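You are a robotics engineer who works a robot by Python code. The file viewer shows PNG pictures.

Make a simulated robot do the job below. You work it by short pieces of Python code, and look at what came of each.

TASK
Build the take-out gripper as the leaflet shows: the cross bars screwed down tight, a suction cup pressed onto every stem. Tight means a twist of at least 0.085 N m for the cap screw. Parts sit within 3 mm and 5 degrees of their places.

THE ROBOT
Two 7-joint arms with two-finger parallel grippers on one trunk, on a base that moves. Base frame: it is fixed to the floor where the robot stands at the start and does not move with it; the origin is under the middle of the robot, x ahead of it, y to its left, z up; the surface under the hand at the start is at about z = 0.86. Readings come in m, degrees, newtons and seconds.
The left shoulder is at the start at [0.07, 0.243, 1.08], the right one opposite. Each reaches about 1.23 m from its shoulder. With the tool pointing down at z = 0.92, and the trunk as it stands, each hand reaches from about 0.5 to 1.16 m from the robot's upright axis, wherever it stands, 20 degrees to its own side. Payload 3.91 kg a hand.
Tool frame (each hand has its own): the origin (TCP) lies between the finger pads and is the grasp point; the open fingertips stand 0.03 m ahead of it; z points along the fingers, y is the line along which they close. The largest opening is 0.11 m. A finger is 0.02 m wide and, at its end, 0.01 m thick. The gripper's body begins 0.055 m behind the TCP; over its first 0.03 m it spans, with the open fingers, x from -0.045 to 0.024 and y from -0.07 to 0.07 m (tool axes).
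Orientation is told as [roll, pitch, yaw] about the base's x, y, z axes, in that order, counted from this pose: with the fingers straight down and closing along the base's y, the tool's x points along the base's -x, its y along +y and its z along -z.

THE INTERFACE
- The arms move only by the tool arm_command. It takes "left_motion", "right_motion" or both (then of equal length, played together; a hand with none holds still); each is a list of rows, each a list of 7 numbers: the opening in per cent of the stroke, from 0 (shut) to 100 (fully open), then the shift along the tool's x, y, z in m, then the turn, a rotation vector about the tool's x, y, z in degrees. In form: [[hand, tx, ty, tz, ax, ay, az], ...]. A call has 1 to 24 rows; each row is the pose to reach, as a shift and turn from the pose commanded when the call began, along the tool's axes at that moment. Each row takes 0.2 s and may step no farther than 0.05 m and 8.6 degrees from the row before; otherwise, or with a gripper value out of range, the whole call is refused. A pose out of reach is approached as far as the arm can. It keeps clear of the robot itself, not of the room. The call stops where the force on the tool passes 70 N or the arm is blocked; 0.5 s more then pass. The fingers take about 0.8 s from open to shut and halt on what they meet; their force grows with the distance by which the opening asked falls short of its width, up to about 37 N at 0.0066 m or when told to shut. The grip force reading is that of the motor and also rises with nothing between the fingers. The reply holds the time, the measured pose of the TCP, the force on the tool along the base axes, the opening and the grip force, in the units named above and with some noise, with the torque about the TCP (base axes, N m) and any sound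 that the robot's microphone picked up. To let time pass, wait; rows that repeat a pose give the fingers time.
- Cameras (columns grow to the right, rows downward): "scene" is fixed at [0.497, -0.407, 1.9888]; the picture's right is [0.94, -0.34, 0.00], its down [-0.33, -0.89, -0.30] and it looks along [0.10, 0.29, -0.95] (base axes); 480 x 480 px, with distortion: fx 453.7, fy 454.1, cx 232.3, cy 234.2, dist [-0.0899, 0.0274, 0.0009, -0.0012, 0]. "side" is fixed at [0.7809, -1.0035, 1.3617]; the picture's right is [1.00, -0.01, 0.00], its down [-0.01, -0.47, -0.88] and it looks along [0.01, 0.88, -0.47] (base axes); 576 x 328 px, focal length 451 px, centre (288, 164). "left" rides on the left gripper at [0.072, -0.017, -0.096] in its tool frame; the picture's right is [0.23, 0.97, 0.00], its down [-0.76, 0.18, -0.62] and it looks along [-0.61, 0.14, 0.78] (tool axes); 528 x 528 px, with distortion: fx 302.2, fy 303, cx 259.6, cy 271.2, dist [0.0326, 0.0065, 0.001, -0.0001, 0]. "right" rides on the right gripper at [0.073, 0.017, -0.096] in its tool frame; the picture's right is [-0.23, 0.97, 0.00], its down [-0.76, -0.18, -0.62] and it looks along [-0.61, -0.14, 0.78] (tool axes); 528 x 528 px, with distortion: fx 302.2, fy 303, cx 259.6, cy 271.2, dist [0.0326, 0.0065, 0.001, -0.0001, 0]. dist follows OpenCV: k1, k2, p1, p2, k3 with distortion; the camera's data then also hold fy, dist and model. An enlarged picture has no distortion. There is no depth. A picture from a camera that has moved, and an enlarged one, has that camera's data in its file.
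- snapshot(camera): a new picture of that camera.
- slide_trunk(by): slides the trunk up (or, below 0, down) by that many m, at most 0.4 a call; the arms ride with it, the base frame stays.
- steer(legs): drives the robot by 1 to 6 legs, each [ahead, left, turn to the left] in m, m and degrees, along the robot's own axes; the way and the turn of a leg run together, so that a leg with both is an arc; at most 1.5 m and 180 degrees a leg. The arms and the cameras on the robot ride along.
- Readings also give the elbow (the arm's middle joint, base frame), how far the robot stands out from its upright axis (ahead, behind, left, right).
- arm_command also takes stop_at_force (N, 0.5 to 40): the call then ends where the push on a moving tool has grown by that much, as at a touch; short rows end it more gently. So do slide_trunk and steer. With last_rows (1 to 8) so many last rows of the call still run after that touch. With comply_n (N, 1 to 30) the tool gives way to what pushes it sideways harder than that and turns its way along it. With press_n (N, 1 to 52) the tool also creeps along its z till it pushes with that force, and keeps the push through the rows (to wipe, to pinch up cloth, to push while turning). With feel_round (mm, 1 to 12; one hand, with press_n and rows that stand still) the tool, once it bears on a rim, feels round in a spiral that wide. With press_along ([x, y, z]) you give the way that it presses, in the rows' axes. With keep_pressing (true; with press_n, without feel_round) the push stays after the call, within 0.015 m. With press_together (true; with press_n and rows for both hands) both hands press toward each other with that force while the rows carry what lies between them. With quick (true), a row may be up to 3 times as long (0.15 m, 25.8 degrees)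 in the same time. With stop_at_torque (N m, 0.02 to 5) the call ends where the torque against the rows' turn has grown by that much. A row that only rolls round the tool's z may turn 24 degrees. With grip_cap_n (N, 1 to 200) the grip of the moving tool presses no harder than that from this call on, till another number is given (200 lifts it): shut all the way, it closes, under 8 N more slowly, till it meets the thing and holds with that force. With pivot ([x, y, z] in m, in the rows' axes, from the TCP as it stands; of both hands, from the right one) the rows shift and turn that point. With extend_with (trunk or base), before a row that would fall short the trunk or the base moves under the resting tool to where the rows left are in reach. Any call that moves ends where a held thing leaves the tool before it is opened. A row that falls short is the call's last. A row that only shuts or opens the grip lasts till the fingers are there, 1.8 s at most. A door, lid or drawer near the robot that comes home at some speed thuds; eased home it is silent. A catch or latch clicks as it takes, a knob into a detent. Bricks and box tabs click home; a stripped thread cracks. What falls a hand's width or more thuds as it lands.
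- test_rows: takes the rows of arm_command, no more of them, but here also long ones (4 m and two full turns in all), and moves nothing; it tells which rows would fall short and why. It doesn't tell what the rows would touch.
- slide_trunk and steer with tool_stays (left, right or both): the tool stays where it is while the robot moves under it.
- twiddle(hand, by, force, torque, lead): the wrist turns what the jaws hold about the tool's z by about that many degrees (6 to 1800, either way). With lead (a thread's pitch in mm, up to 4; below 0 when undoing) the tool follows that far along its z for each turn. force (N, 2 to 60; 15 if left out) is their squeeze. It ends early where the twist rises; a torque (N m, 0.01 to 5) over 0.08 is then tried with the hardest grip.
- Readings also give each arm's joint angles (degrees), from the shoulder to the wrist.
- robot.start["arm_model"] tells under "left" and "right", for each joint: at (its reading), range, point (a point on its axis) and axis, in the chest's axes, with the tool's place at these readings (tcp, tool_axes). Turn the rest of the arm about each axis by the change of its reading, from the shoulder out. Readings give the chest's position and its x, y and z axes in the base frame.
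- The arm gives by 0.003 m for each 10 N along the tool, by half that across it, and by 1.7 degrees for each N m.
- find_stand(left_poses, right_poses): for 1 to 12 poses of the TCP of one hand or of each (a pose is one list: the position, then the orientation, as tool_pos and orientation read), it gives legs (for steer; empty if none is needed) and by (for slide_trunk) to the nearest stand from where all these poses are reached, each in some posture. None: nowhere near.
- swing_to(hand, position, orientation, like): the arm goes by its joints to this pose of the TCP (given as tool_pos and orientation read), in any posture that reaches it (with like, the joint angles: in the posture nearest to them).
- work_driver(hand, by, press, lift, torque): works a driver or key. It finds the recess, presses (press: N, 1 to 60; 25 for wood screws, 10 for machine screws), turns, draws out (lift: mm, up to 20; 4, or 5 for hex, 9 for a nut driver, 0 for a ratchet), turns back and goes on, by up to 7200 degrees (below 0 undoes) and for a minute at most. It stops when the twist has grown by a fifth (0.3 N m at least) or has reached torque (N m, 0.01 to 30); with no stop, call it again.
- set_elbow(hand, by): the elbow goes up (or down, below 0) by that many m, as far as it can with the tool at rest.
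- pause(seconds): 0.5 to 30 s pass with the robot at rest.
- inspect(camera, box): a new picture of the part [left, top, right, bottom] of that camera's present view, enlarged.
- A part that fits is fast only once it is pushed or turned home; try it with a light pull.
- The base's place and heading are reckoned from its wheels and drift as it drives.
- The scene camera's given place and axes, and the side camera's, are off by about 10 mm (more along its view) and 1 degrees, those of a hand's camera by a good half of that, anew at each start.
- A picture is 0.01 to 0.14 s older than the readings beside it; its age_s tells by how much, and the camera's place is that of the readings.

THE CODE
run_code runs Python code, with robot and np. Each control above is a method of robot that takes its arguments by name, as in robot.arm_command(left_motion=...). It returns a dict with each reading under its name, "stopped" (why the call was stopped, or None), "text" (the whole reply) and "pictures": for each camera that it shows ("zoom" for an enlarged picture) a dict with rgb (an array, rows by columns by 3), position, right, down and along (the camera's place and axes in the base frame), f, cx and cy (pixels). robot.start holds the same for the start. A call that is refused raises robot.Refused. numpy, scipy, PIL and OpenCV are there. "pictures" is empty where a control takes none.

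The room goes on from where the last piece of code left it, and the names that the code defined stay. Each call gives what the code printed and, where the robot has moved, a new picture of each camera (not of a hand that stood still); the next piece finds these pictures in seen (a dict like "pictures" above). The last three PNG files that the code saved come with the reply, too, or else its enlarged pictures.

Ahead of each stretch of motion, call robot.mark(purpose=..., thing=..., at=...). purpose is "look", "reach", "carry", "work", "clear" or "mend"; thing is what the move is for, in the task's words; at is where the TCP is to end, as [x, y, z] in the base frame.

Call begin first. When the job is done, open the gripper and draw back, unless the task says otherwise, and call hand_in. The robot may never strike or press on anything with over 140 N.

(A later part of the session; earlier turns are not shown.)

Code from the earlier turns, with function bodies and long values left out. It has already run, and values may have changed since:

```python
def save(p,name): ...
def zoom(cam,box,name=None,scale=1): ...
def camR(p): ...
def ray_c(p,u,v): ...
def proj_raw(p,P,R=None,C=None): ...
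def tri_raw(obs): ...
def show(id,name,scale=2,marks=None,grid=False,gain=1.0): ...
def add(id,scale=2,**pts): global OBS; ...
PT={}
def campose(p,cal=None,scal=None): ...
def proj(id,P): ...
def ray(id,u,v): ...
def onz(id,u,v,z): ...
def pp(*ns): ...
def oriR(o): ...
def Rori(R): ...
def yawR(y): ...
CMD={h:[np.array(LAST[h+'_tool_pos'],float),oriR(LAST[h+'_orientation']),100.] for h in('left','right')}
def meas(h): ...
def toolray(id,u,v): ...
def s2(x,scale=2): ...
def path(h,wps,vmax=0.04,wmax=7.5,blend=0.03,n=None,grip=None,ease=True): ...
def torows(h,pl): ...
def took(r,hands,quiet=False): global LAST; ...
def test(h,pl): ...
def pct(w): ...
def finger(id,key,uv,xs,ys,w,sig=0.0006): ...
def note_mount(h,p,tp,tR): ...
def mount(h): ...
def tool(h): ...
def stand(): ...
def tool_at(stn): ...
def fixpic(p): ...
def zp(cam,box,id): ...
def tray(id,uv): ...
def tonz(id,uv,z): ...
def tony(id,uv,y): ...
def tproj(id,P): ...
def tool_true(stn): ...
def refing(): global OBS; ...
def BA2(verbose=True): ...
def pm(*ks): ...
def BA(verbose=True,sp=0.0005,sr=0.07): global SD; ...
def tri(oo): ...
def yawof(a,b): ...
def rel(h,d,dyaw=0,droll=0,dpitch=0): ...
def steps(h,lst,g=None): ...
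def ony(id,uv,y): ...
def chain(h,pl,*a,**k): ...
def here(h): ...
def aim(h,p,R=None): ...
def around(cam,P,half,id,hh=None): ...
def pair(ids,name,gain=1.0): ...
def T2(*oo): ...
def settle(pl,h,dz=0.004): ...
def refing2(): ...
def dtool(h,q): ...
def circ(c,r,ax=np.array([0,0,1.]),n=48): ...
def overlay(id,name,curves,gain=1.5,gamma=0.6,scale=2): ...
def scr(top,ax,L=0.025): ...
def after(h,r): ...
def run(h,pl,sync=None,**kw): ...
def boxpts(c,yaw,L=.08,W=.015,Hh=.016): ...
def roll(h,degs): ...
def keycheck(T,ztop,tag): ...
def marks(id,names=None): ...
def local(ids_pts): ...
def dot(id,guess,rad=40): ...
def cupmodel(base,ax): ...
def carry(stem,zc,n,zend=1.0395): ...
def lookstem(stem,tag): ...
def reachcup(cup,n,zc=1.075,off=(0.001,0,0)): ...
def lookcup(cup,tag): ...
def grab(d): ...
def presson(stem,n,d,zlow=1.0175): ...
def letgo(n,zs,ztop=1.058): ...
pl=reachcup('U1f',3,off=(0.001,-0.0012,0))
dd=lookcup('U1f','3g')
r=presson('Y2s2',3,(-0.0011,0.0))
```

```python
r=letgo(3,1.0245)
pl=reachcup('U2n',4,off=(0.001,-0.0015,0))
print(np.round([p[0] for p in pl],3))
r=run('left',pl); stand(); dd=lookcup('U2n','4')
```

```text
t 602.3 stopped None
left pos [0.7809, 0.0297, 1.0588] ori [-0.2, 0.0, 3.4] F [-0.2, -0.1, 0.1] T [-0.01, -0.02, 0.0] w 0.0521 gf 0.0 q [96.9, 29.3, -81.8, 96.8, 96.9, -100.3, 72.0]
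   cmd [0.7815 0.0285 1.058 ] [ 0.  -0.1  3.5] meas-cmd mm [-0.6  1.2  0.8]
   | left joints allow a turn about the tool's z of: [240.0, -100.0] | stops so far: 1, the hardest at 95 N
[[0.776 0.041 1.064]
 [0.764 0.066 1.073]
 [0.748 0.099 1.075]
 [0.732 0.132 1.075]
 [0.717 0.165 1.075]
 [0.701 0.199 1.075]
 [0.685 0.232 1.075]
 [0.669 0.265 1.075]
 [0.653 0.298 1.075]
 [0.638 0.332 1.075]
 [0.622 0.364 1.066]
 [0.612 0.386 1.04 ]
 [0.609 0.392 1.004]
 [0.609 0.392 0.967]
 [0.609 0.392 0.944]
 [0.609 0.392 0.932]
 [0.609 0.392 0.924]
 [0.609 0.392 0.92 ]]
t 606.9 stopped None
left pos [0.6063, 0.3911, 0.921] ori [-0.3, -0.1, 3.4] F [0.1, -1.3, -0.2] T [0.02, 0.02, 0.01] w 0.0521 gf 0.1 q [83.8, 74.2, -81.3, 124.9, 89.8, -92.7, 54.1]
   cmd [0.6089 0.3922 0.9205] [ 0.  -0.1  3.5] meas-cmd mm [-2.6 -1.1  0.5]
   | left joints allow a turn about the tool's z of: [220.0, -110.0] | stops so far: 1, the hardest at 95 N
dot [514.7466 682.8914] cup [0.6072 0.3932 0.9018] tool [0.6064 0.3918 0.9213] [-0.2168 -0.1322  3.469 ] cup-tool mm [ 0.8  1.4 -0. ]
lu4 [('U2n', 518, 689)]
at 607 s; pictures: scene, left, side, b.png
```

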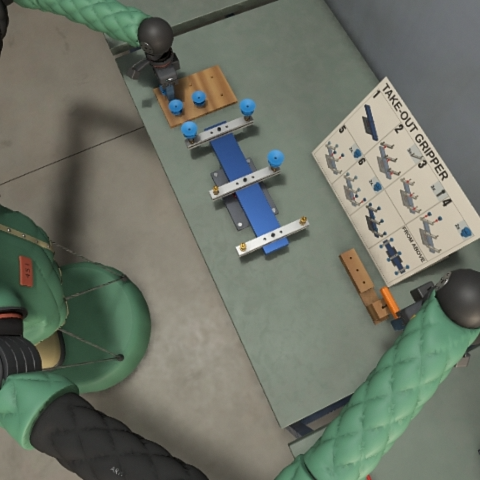

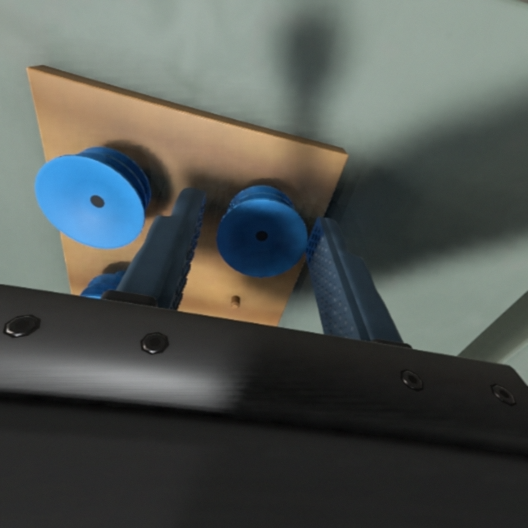

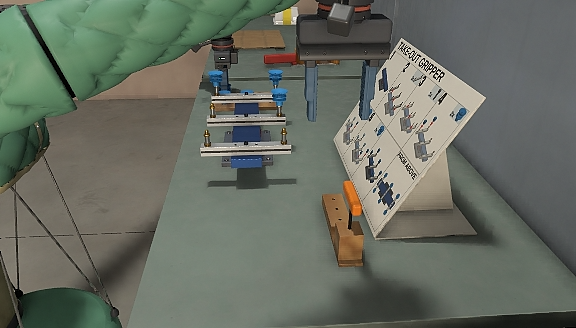

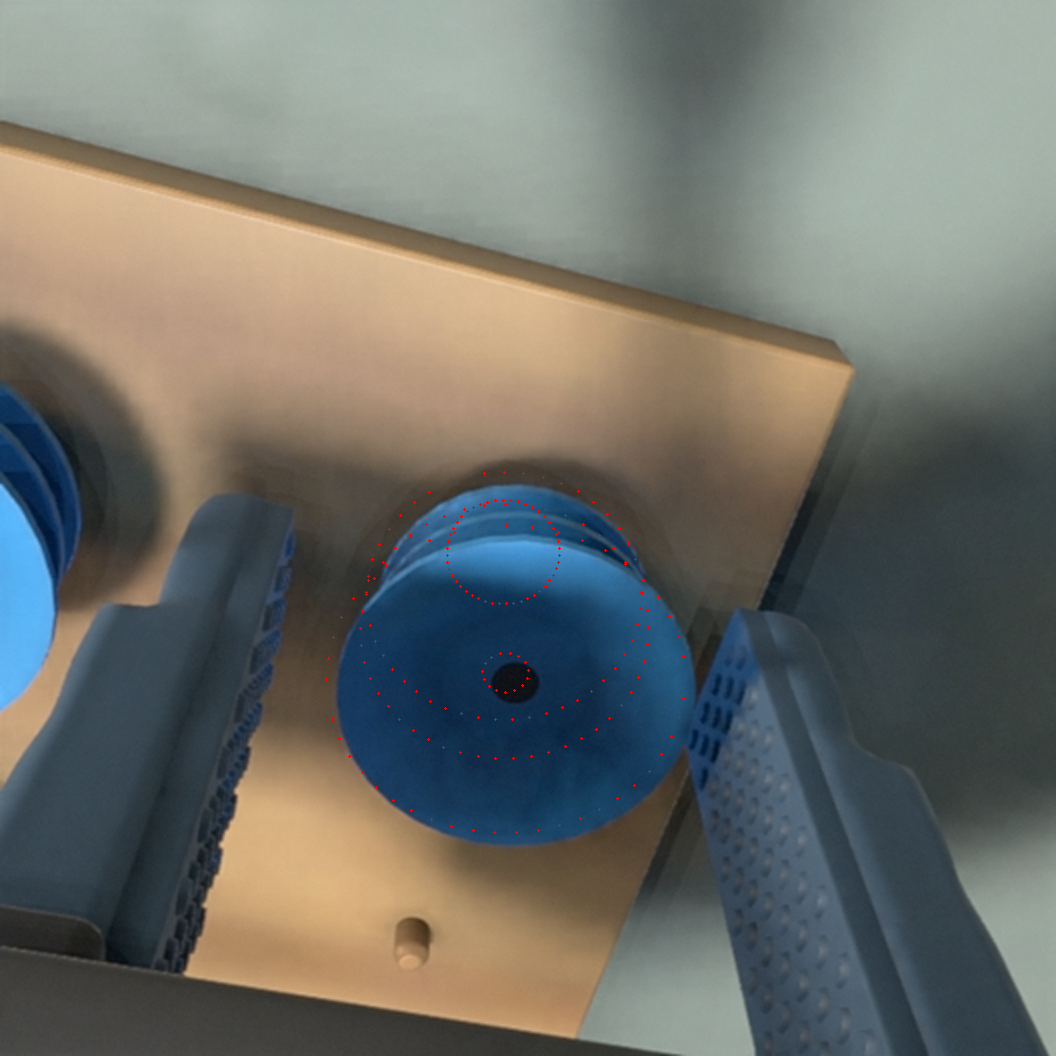

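```python
r=grab([0.0003,0.0007,0]); dd=lookcup('U2n','4g')
assert 0.036<r['left_width']<0.040 and np.abs(dd).max()<0.002
OFFL=np.array([0.0008-dd[0],0.0003,-0.0005])
r=carry('Y2s0',1.085,4,zend=1.0385); lookstem('Y2s0','4')
```

```text
t 608.2 stopped None
left pos [0.6077, 0.392, 0.9208] ori [-0.1, 0.1, 3.5] F [-0.9, 0.2, 2.5] T [0.04, -0.01, 0.0] w 0.0376 gf 36.6 q [83.7, 74.2, -81.3, 124.7, 89.8, -92.8, 53.9]
   cmd [0.6092 0.3929 0.9205] [ 0.  -0.1  3.5] meas-cmd mm [-1.5 -0.9  0.3]
   | left joints allow a turn about the tool's z of: [220.0, -110.0] | stops so far: 1, the hardest at 95 N
dot [502.4894 682.5532] cup [0.6082 0.3925 0.9018] tool [0.6074 0.3926 0.9207] [-0.0782  0.0265  3.5174] cup-tool mm [ 0.7 -0.1 -0. ]
lu4g [('U2n', 513, 683)]
t 613.0 stopped None
left pos [0.6215, 0.0171, 1.0392] ori [-0.1, 0.1, 3.5] F [-0.3, 0.1, -0.5] T [-0.02, -0.01, 0.03] w 0.0376 gf 36.4 q [94.5, 33.3, -79.5, 118.4, 99.1, -99.3, 89.6]
   cmd [0.6215 0.0188 1.038 ] [ 0.  -0.1  3.5] meas-cmd mm [-0.  -1.7  1.2]
   | left joints allow a turn about the tool's z of: [260.0, -80.0] | stops so far: 1, the hardest at 95 N
lc4 [('Bo1f', 661, 850), ('Bo1n', 794, 537), ('Bo3f', 94, 742), ('Bo3n', 109, 376), ('Y2h0', 428, 743), ('Y2h2', 387, 910), ('Y2m', 405, 849), ('Y2s0', 503, 547)]
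[0.6207 0.0183 1.0385] [-0.1058  0.0882  3.5521] [-0.0009 -0.0005  0.0005]
at 613 s; pictures: scene, left, side, a.png, b.png, c.png
```

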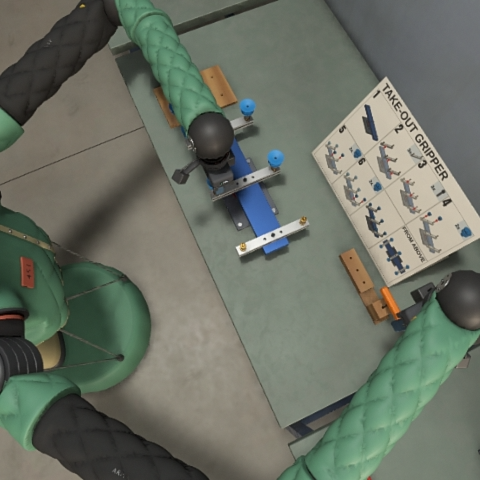

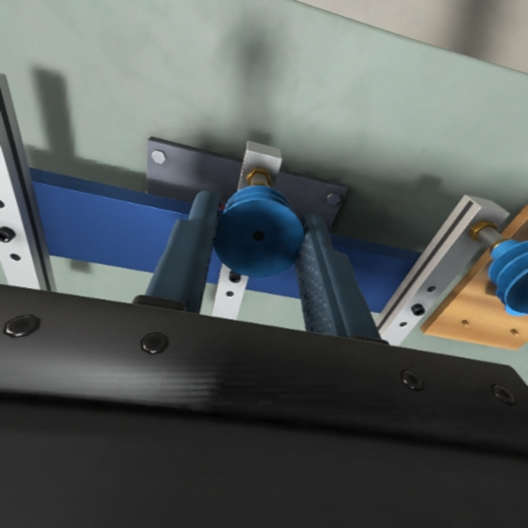

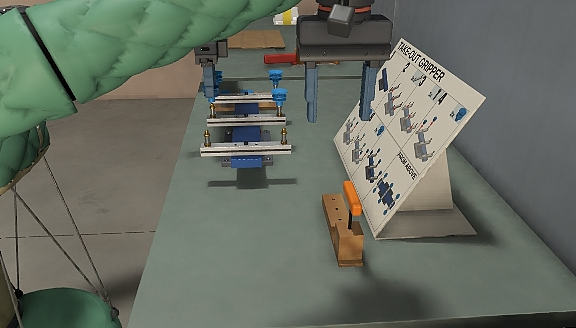

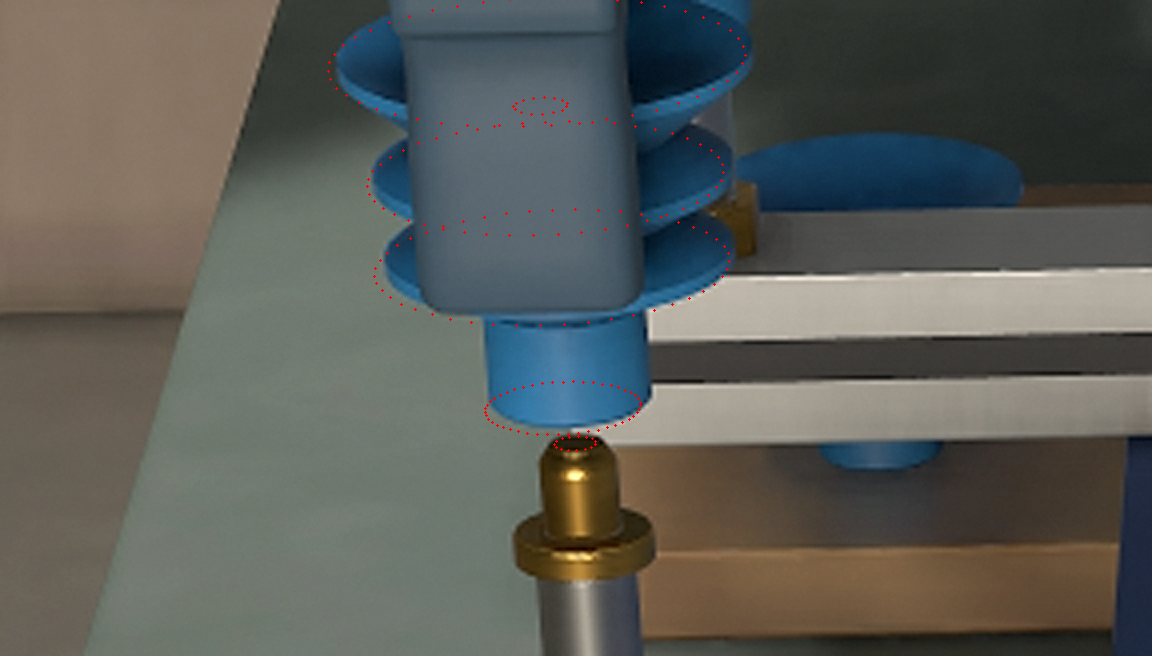

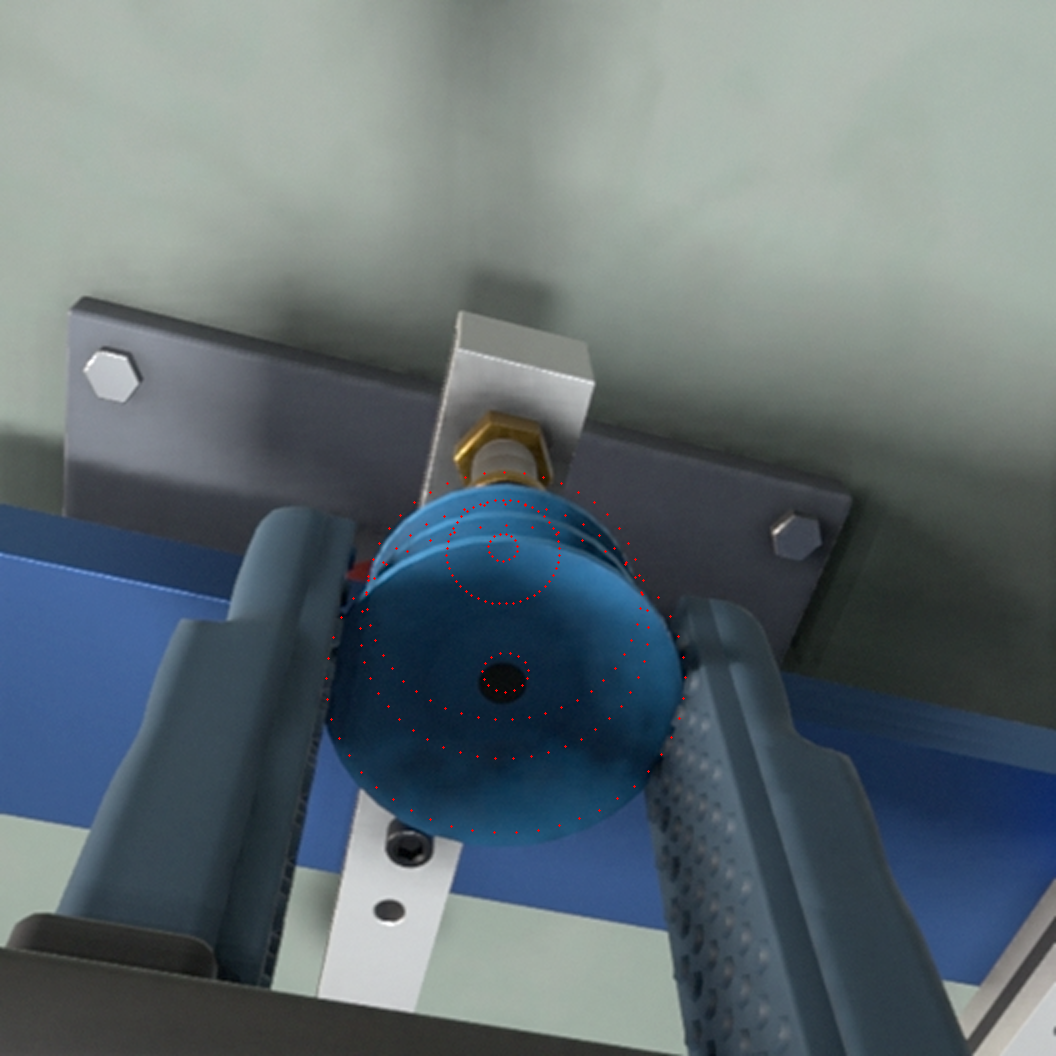

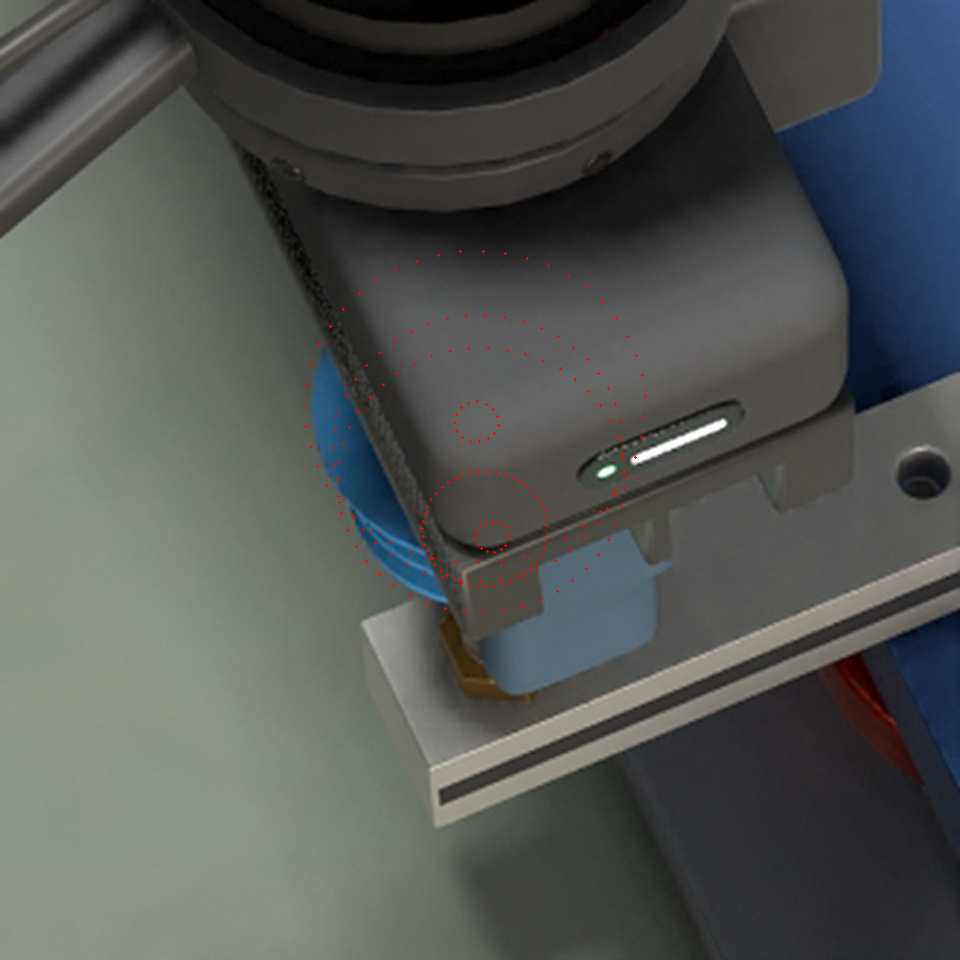

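```python
r=presson('Y2s0',4,(0.0,0.0),zlow=1.017); lookstem('Y2s0','4p')
```

```text
t 615.4 stopped None
left pos [0.6209, 0.0184, 1.0253] ori [-0.1, 0.0, 3.5] F [2.5, 0.3, 18.7] T [0.1, 0.01, -0.02] w 0.0376 gf 36.9 q [94.2, 33.5, -80.7, 118.7, 98.2, -98.2, 89.5]
   cmd [0.6215 0.0188 1.017 ] [ 0.  -0.1  3.5] meas-cmd mm [-0.6 -0.4  8.3]
   | left joints allow a turn about the tool's z of: [260.0, -80.0] | heard: snap | stops so far: 1, the hardest at 95 N
lc4p [('Bo1f', 666, 879), ('Bo1n', 806, 561), ('Bo3f', 79, 771), ('Bo3n', 91, 395), ('Y2h0', 424, 784), ('Y2h2', 381, 954), ('Y2m', 399, 893), ('Y2s0', 502, 592)]
[0.6207 0.0186 1.0249] [-0.1148 -0.0403  3.5287] [-0.0008 -0.0002  0.0079]
at 615 s; pictures: scene, left, side, a.png, b.png, c.png
```

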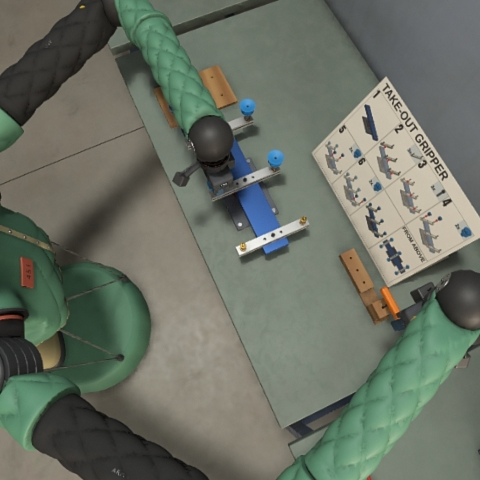

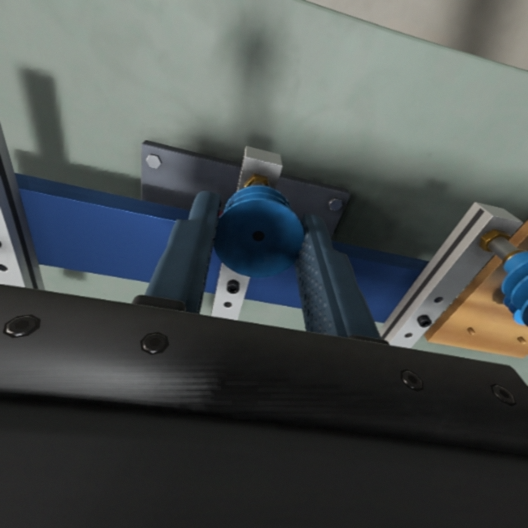

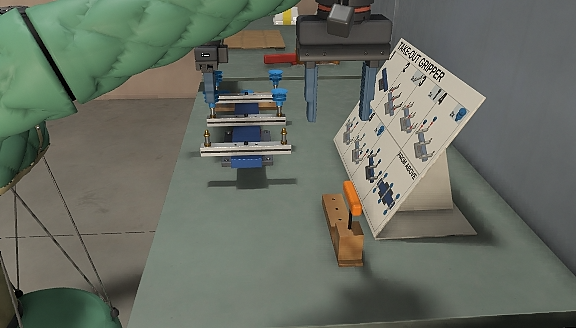

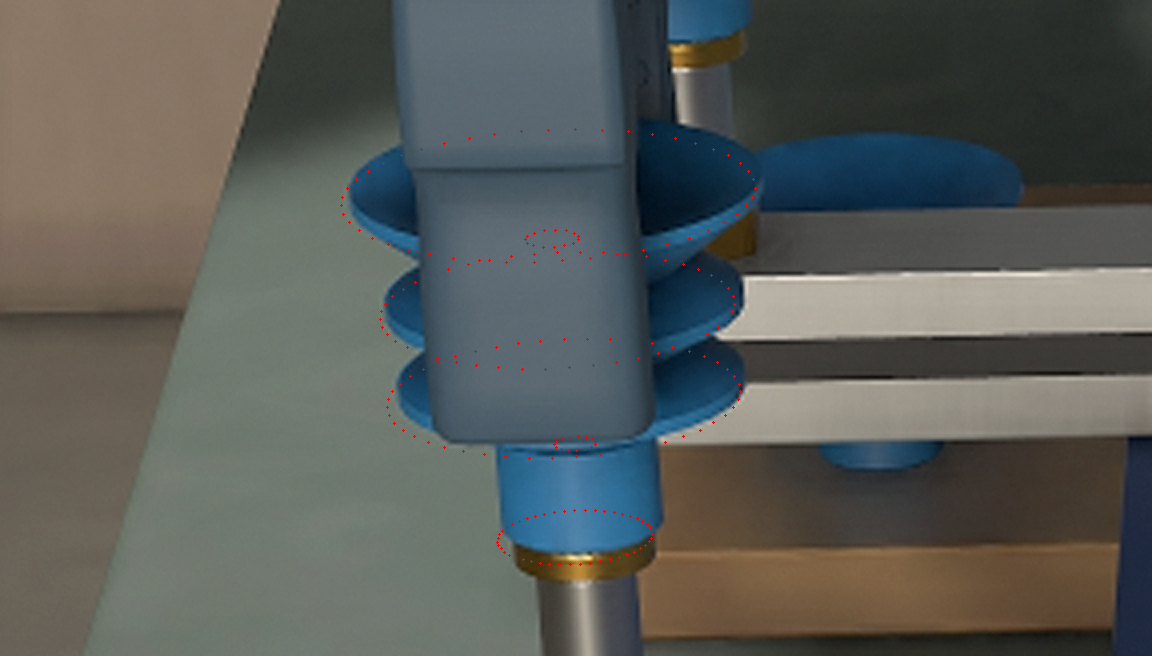

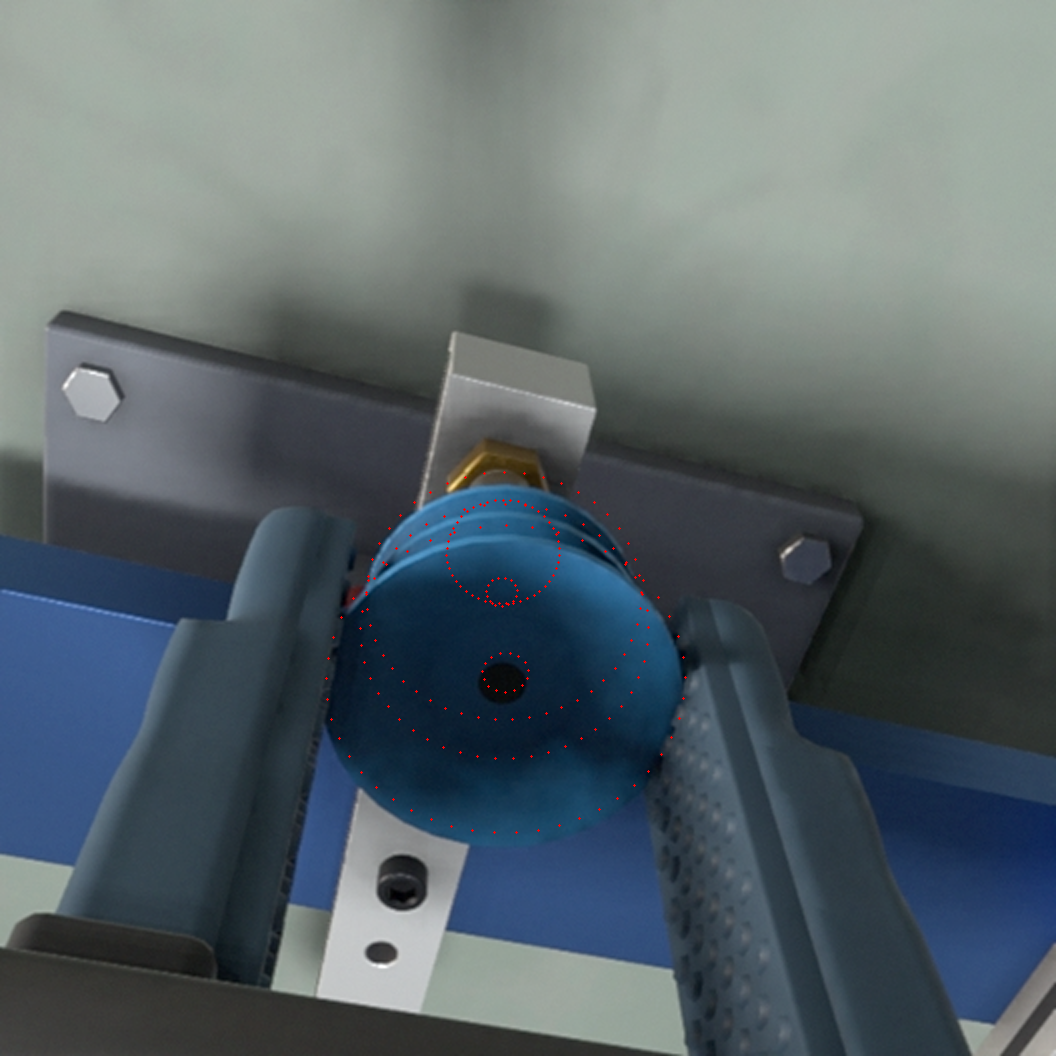

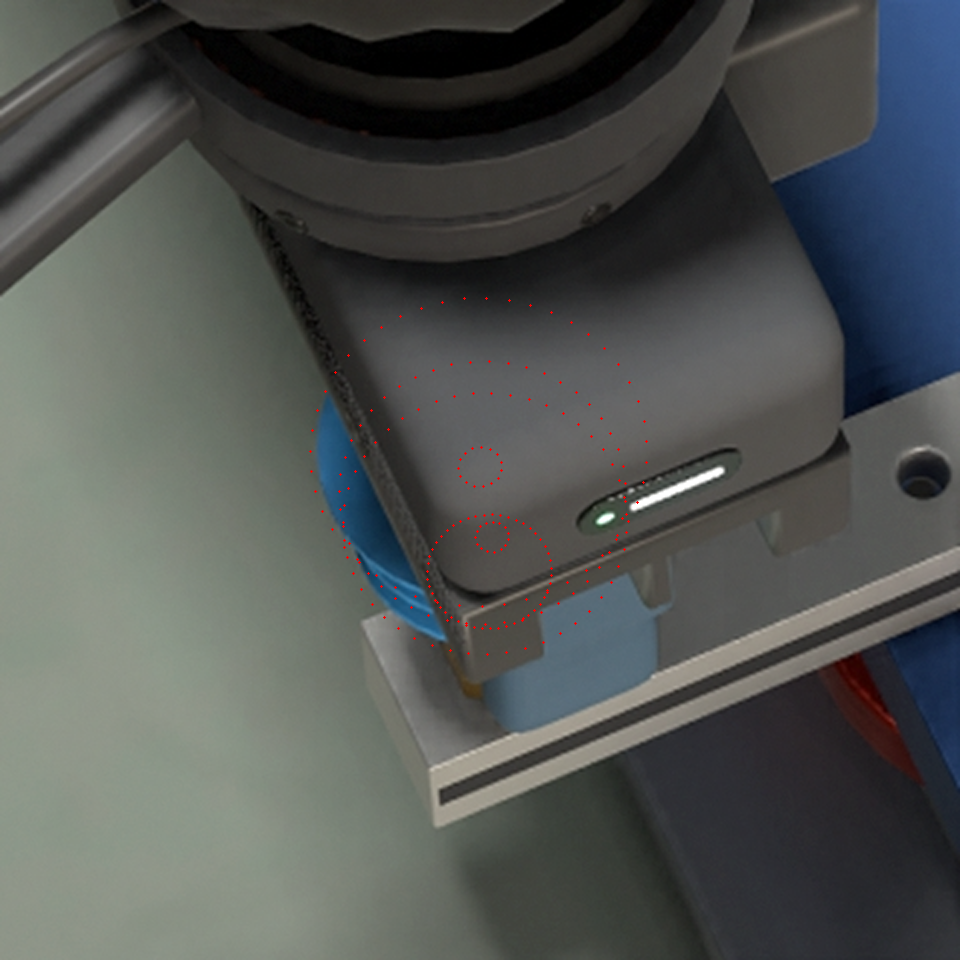

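```python
r=letgo(4,1.024)
pl=reachcup('U1m',5,off=(0.0008,-0.001,0))
print(np.round([p[0] for p in pl],3))
r=run('left',pl); stand(); dd=lookcup('U1m','5')
```

```text
t 617.0 stopped None
left pos [0.6221, 0.0192, 1.0578] ori [-0.1, 0.0, 3.5] F [0.0, -0.6, 0.5] T [0.03, 0.01, 0.03] w 0.0518 gf 0.0 q [96.1, 33.2, -78.8, 117.6, 100.9, -100.1, 89.4]
   cmd [0.6215 0.0188 1.058 ] [ 0.  -0.1  3.5] meas-cmd mm [ 0.6  0.4 -0.2]
   | left joints allow a turn about the tool's z of: [260.0, -80.0] | stops so far: 1, the hardest at 95 N
[[0.624 0.033 1.064]
 [0.63  0.062 1.074]
 [0.638 0.1   1.075]
 [0.645 0.138 1.075]
 [0.653 0.176 1.075]
 [0.66  0.214 1.075]
 [0.668 0.252 1.075]
 [0.675 0.289 1.069]
 [0.681 0.318 1.045]
 [0.683 0.327 1.008]
 [0.683 0.327 0.969]
 [0.683 0.327 0.944]
 [0.683 0.327 0.932]
 [0.683 0.327 0.924]
 [0.683 0.327 0.92 ]]
t 621.1 stopped None
left pos [0.6832, 0.3284, 0.9221] ori [-0.1, 0.1, 3.5] F [-0.2, 0.1, -0.2] T [-0.01, 0.04, 0.02] w 0.0518 gf 0.1 q [84.5, 63.0, -81.4, 116.9, 89.1, -94.1, 57.2]
   cmd [0.683  0.3272 0.9205] [ 0.  -0.1  3.5] meas-cmd mm [0.2 1.2 1.6]
   | left joints allow a turn about the tool's z of: [220.0, -110.0] | stops so far: 1, the hardest at 95 N
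dot [504.5216 673.783 ] cup [0.6825 0.3283 0.9018] tool [0.682  0.3283 0.9222] [-0.0957  0.0154  3.4765] cup-tool mm [ 0.5  0.1 -0. ]
lu5 [('U1m', 504, 671), ('U2m', 1051, 785)]
at 621 s; pictures: scene, left, side, b.png
```

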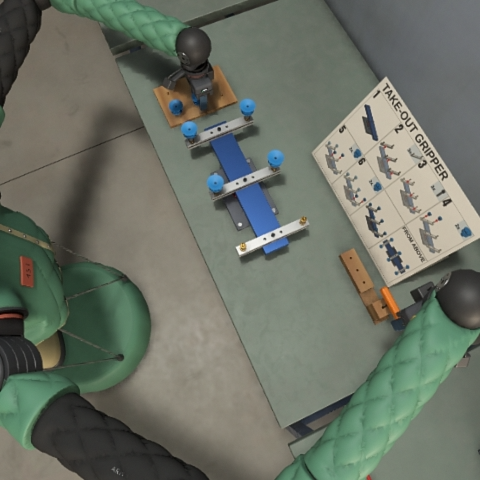

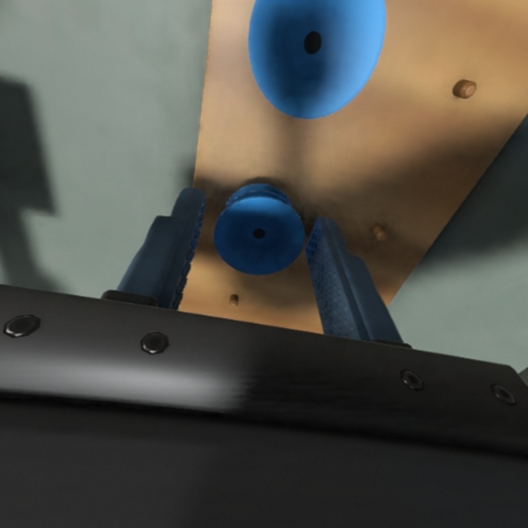

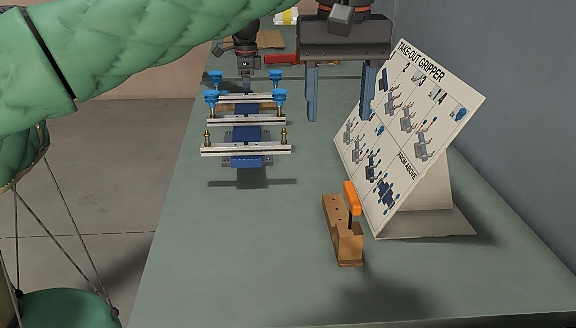

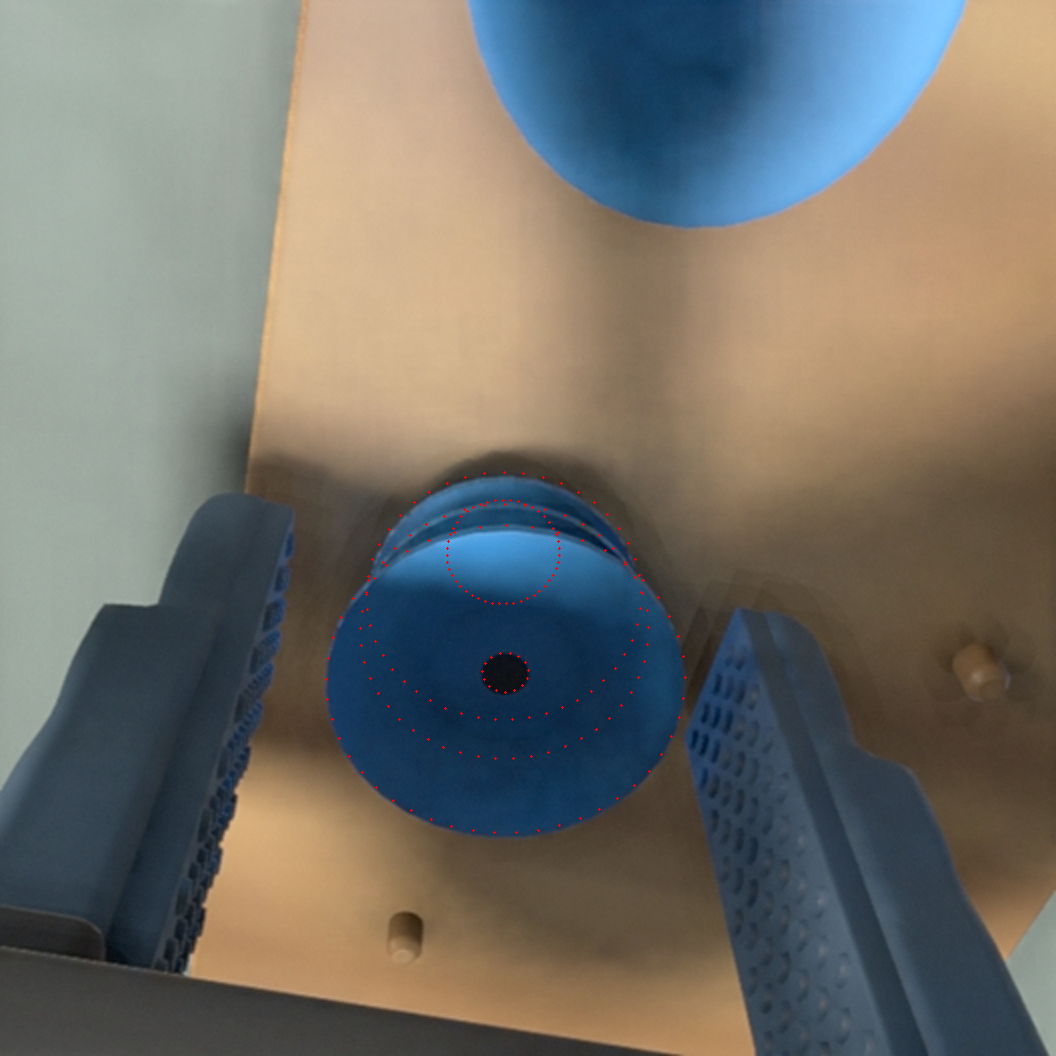

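```python
r=run('left',steps('left',[[0,0,0]],g=0)); stand(); dd=lookcup('U1m','5g')
assert 0.036<r['left_width']<0.040 and np.abs(dd).max()<0.0015
OFFL=np.array([0.0005-dd[0],0.0,-0.0005])
c=CMD['left'][0].copy(); T=PT['Y3s2']
test('left',[(np.array([T[0],T[1],1.085]),CMD['left'][1],0),(np.array([T[0],T[1],1.017]),CMD['left'][1],0)])
r=carry('Y3s2',1.085,5,zend=1.039); lookstem('Y3s2','5')
```

```text
t 622.0 stopped None
left pos [0.6818, 0.3276, 0.9228] ori [-0.1, 0.1, 3.5] F [0.1, 0.9, 1.1] T [0.03, -0.07, 0.02] w 0.0377 gf 36.5 q [84.5, 63.0, -81.4, 116.9, 89.2, -94.2, 57.2]
   cmd [0.683  0.3272 0.9205] [ 0.  -0.1  3.5] meas-cmd mm [-1.2  0.4  2.3]
   | left joints allow a turn about the tool's z of: [220.0, -110.0] | stops so far: 1, the hardest at 95 N
dot [503.2655 669.8801] cup [0.6825 0.3282 0.9018] tool [0.682  0.3283 0.9231] [-0.1165  0.0601  3.4801] cup-tool mm [ 0.5 -0.1 -0. ]
lu5g [('U1m', 504, 668), ('U2m', 1049, 781)]
2 every row is in reach
t 627.5 stopped None
left pos [0.7905, -0.1317, 1.0392] ori [0.0, 0.0, 3.5] F [0.0, 0.6, -0.1] T [-0.04, -0.01, 0.0] w 0.0377 gf 36.3 q [96.9, 14.0, -85.1, 86.7, 95.9, -96.6, 76.8]
   cmd [ 0.7909 -0.1311  1.0385] [ 0.  -0.1  3.5] meas-cmd mm [-0.4 -0.6  0.7]
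   | left joints allow a turn about the tool's z of: [240.0, -100.0] | stops so far: 1, the hardest at 95 N
lc5 [('Bo3f', 911, 262), ('K3f', 373, 38), ('Y3h2', 594, 31), ('Y3s2', 495, 543)]
[ 0.79   -0.1303  1.039 ] [ 0.034  -0.0476  3.5246] [-0.0009  0.0007  0.0005]
at 628 s; pictures: scene, left, side, a.png, b.png, c.png
```

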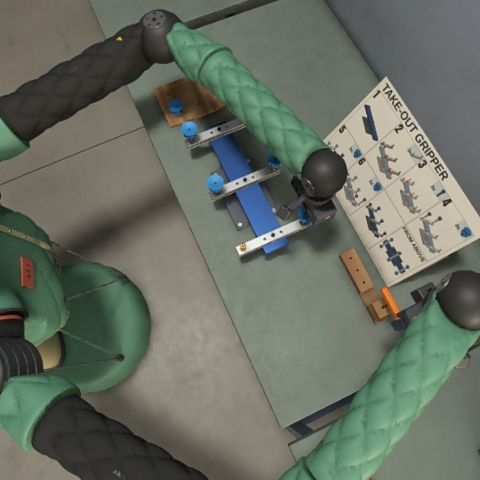

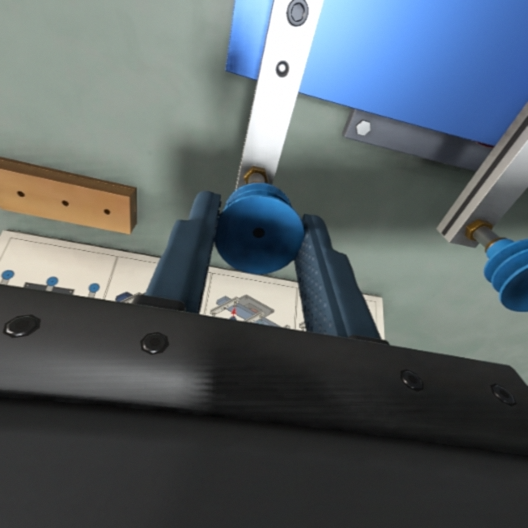

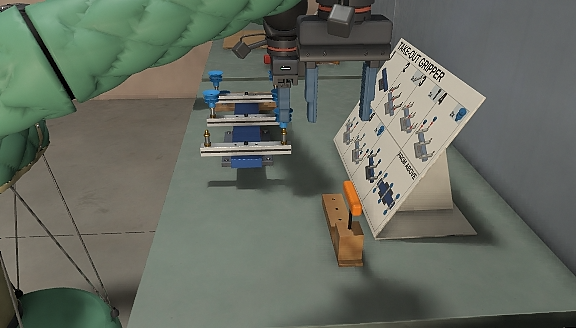

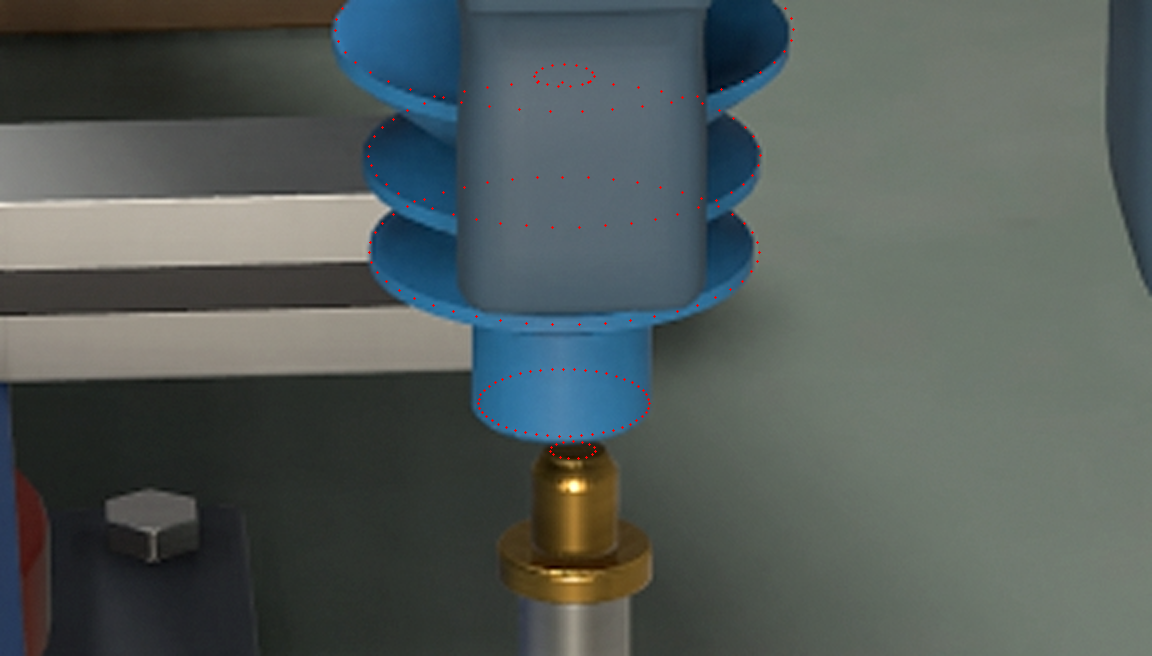

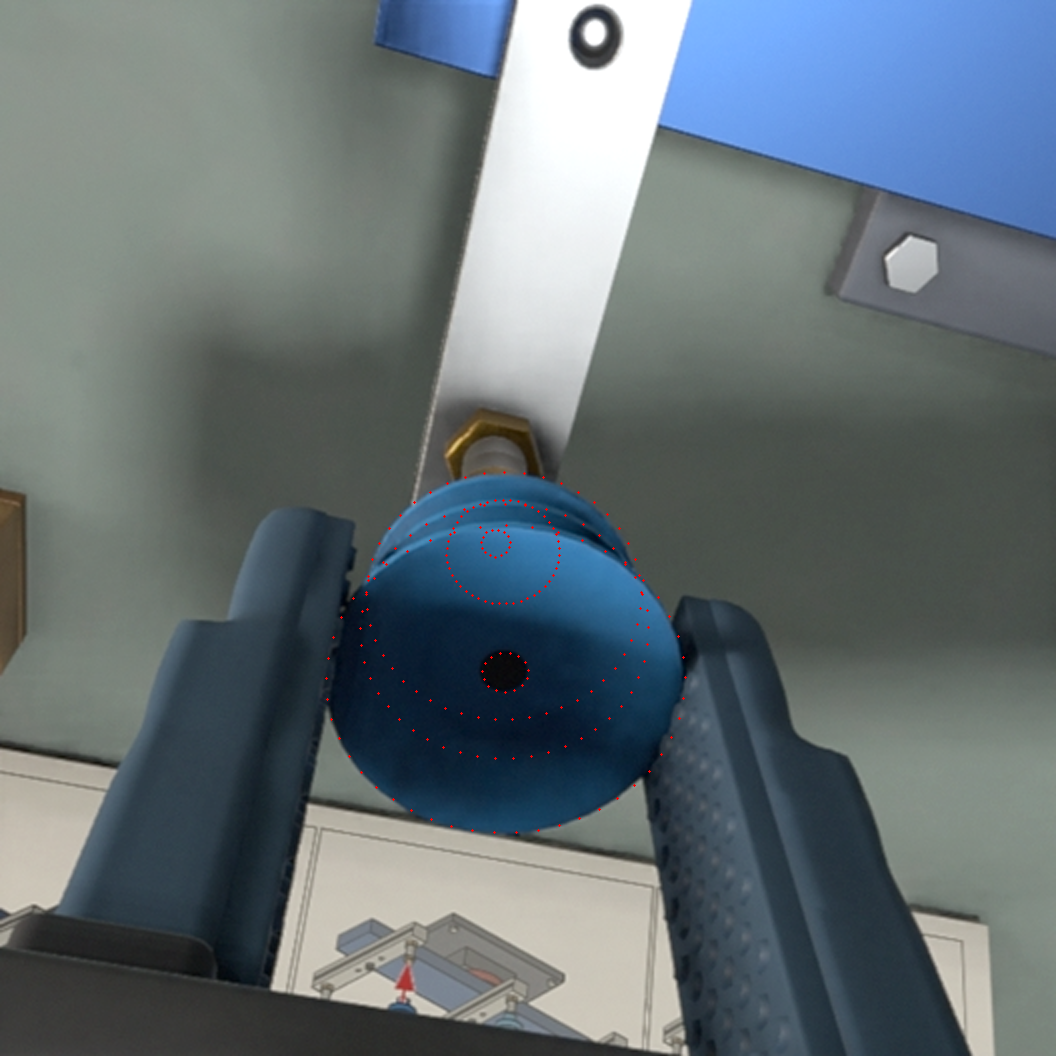

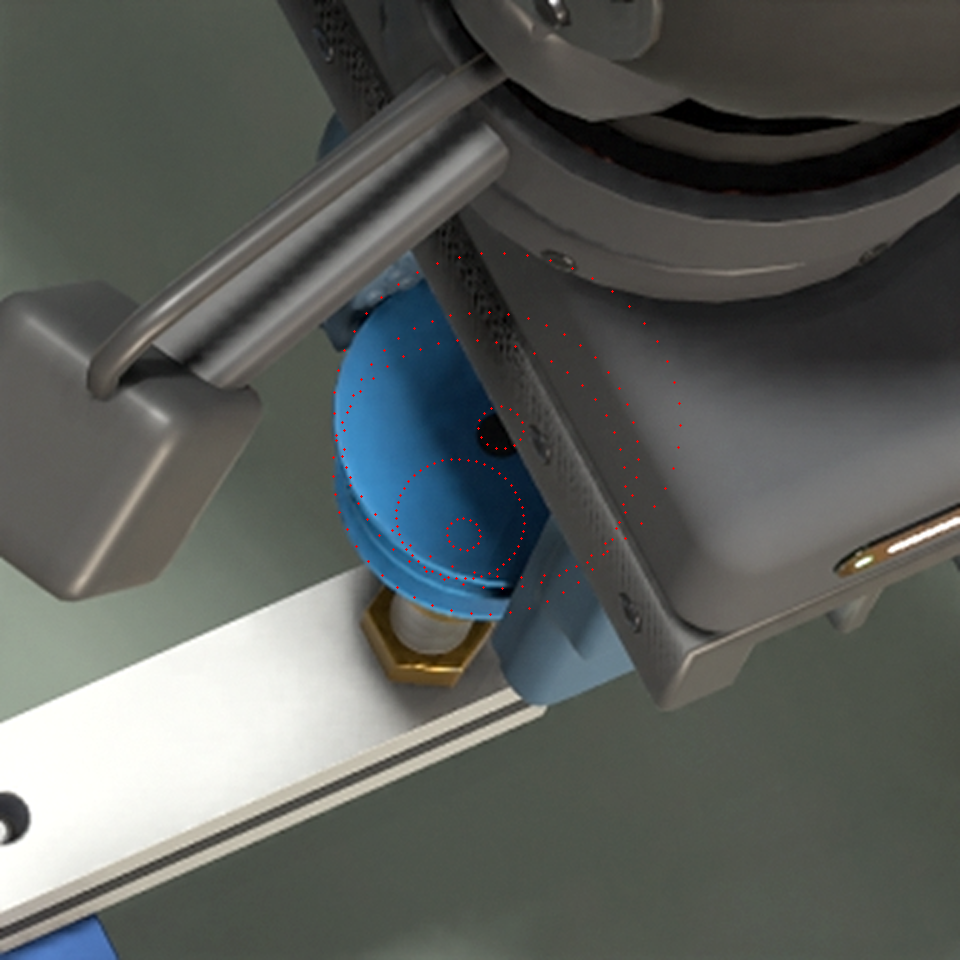

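```python
r=presson('Y3s2',5,(0.0007,-0.0005),zlow=1.018); lookstem('Y3s2','5p')
```

```text
t 629.9 stopped None
left pos [0.7913, -0.1315, 1.0265] ori [-0.1, 0.0, 3.5] F [-0.6, 0.2, 18.6] T [-0.05, 0.05, -0.01] w 0.0377 gf 36.6 q [95.9, 13.9, -85.3, 86.5, 95.0, -96.0, 76.6]
   cmd [ 0.7916 -0.1316  1.018 ] [ 0.  -0.1  3.5] meas-cmd mm [-0.3  0.1  8.5]
   | left joints allow a turn about the tool's z of: [240.0, -120.0] | heard: snap | stops so far: 1, the hardest at 95 N
lc5p [('Bo3f', 935, 279), ('K3f', 372, 47), ('Y3h2', 608, 42), ('Y3s2', 501, 586)]
[ 0.7902 -0.1309  1.026 ] [-0.0861 -0.0267  3.522 ] [-0.0013  0.0007  0.008 ]
at 630 s; pictures: scene, left, side, a.png, b.png, c.png
```

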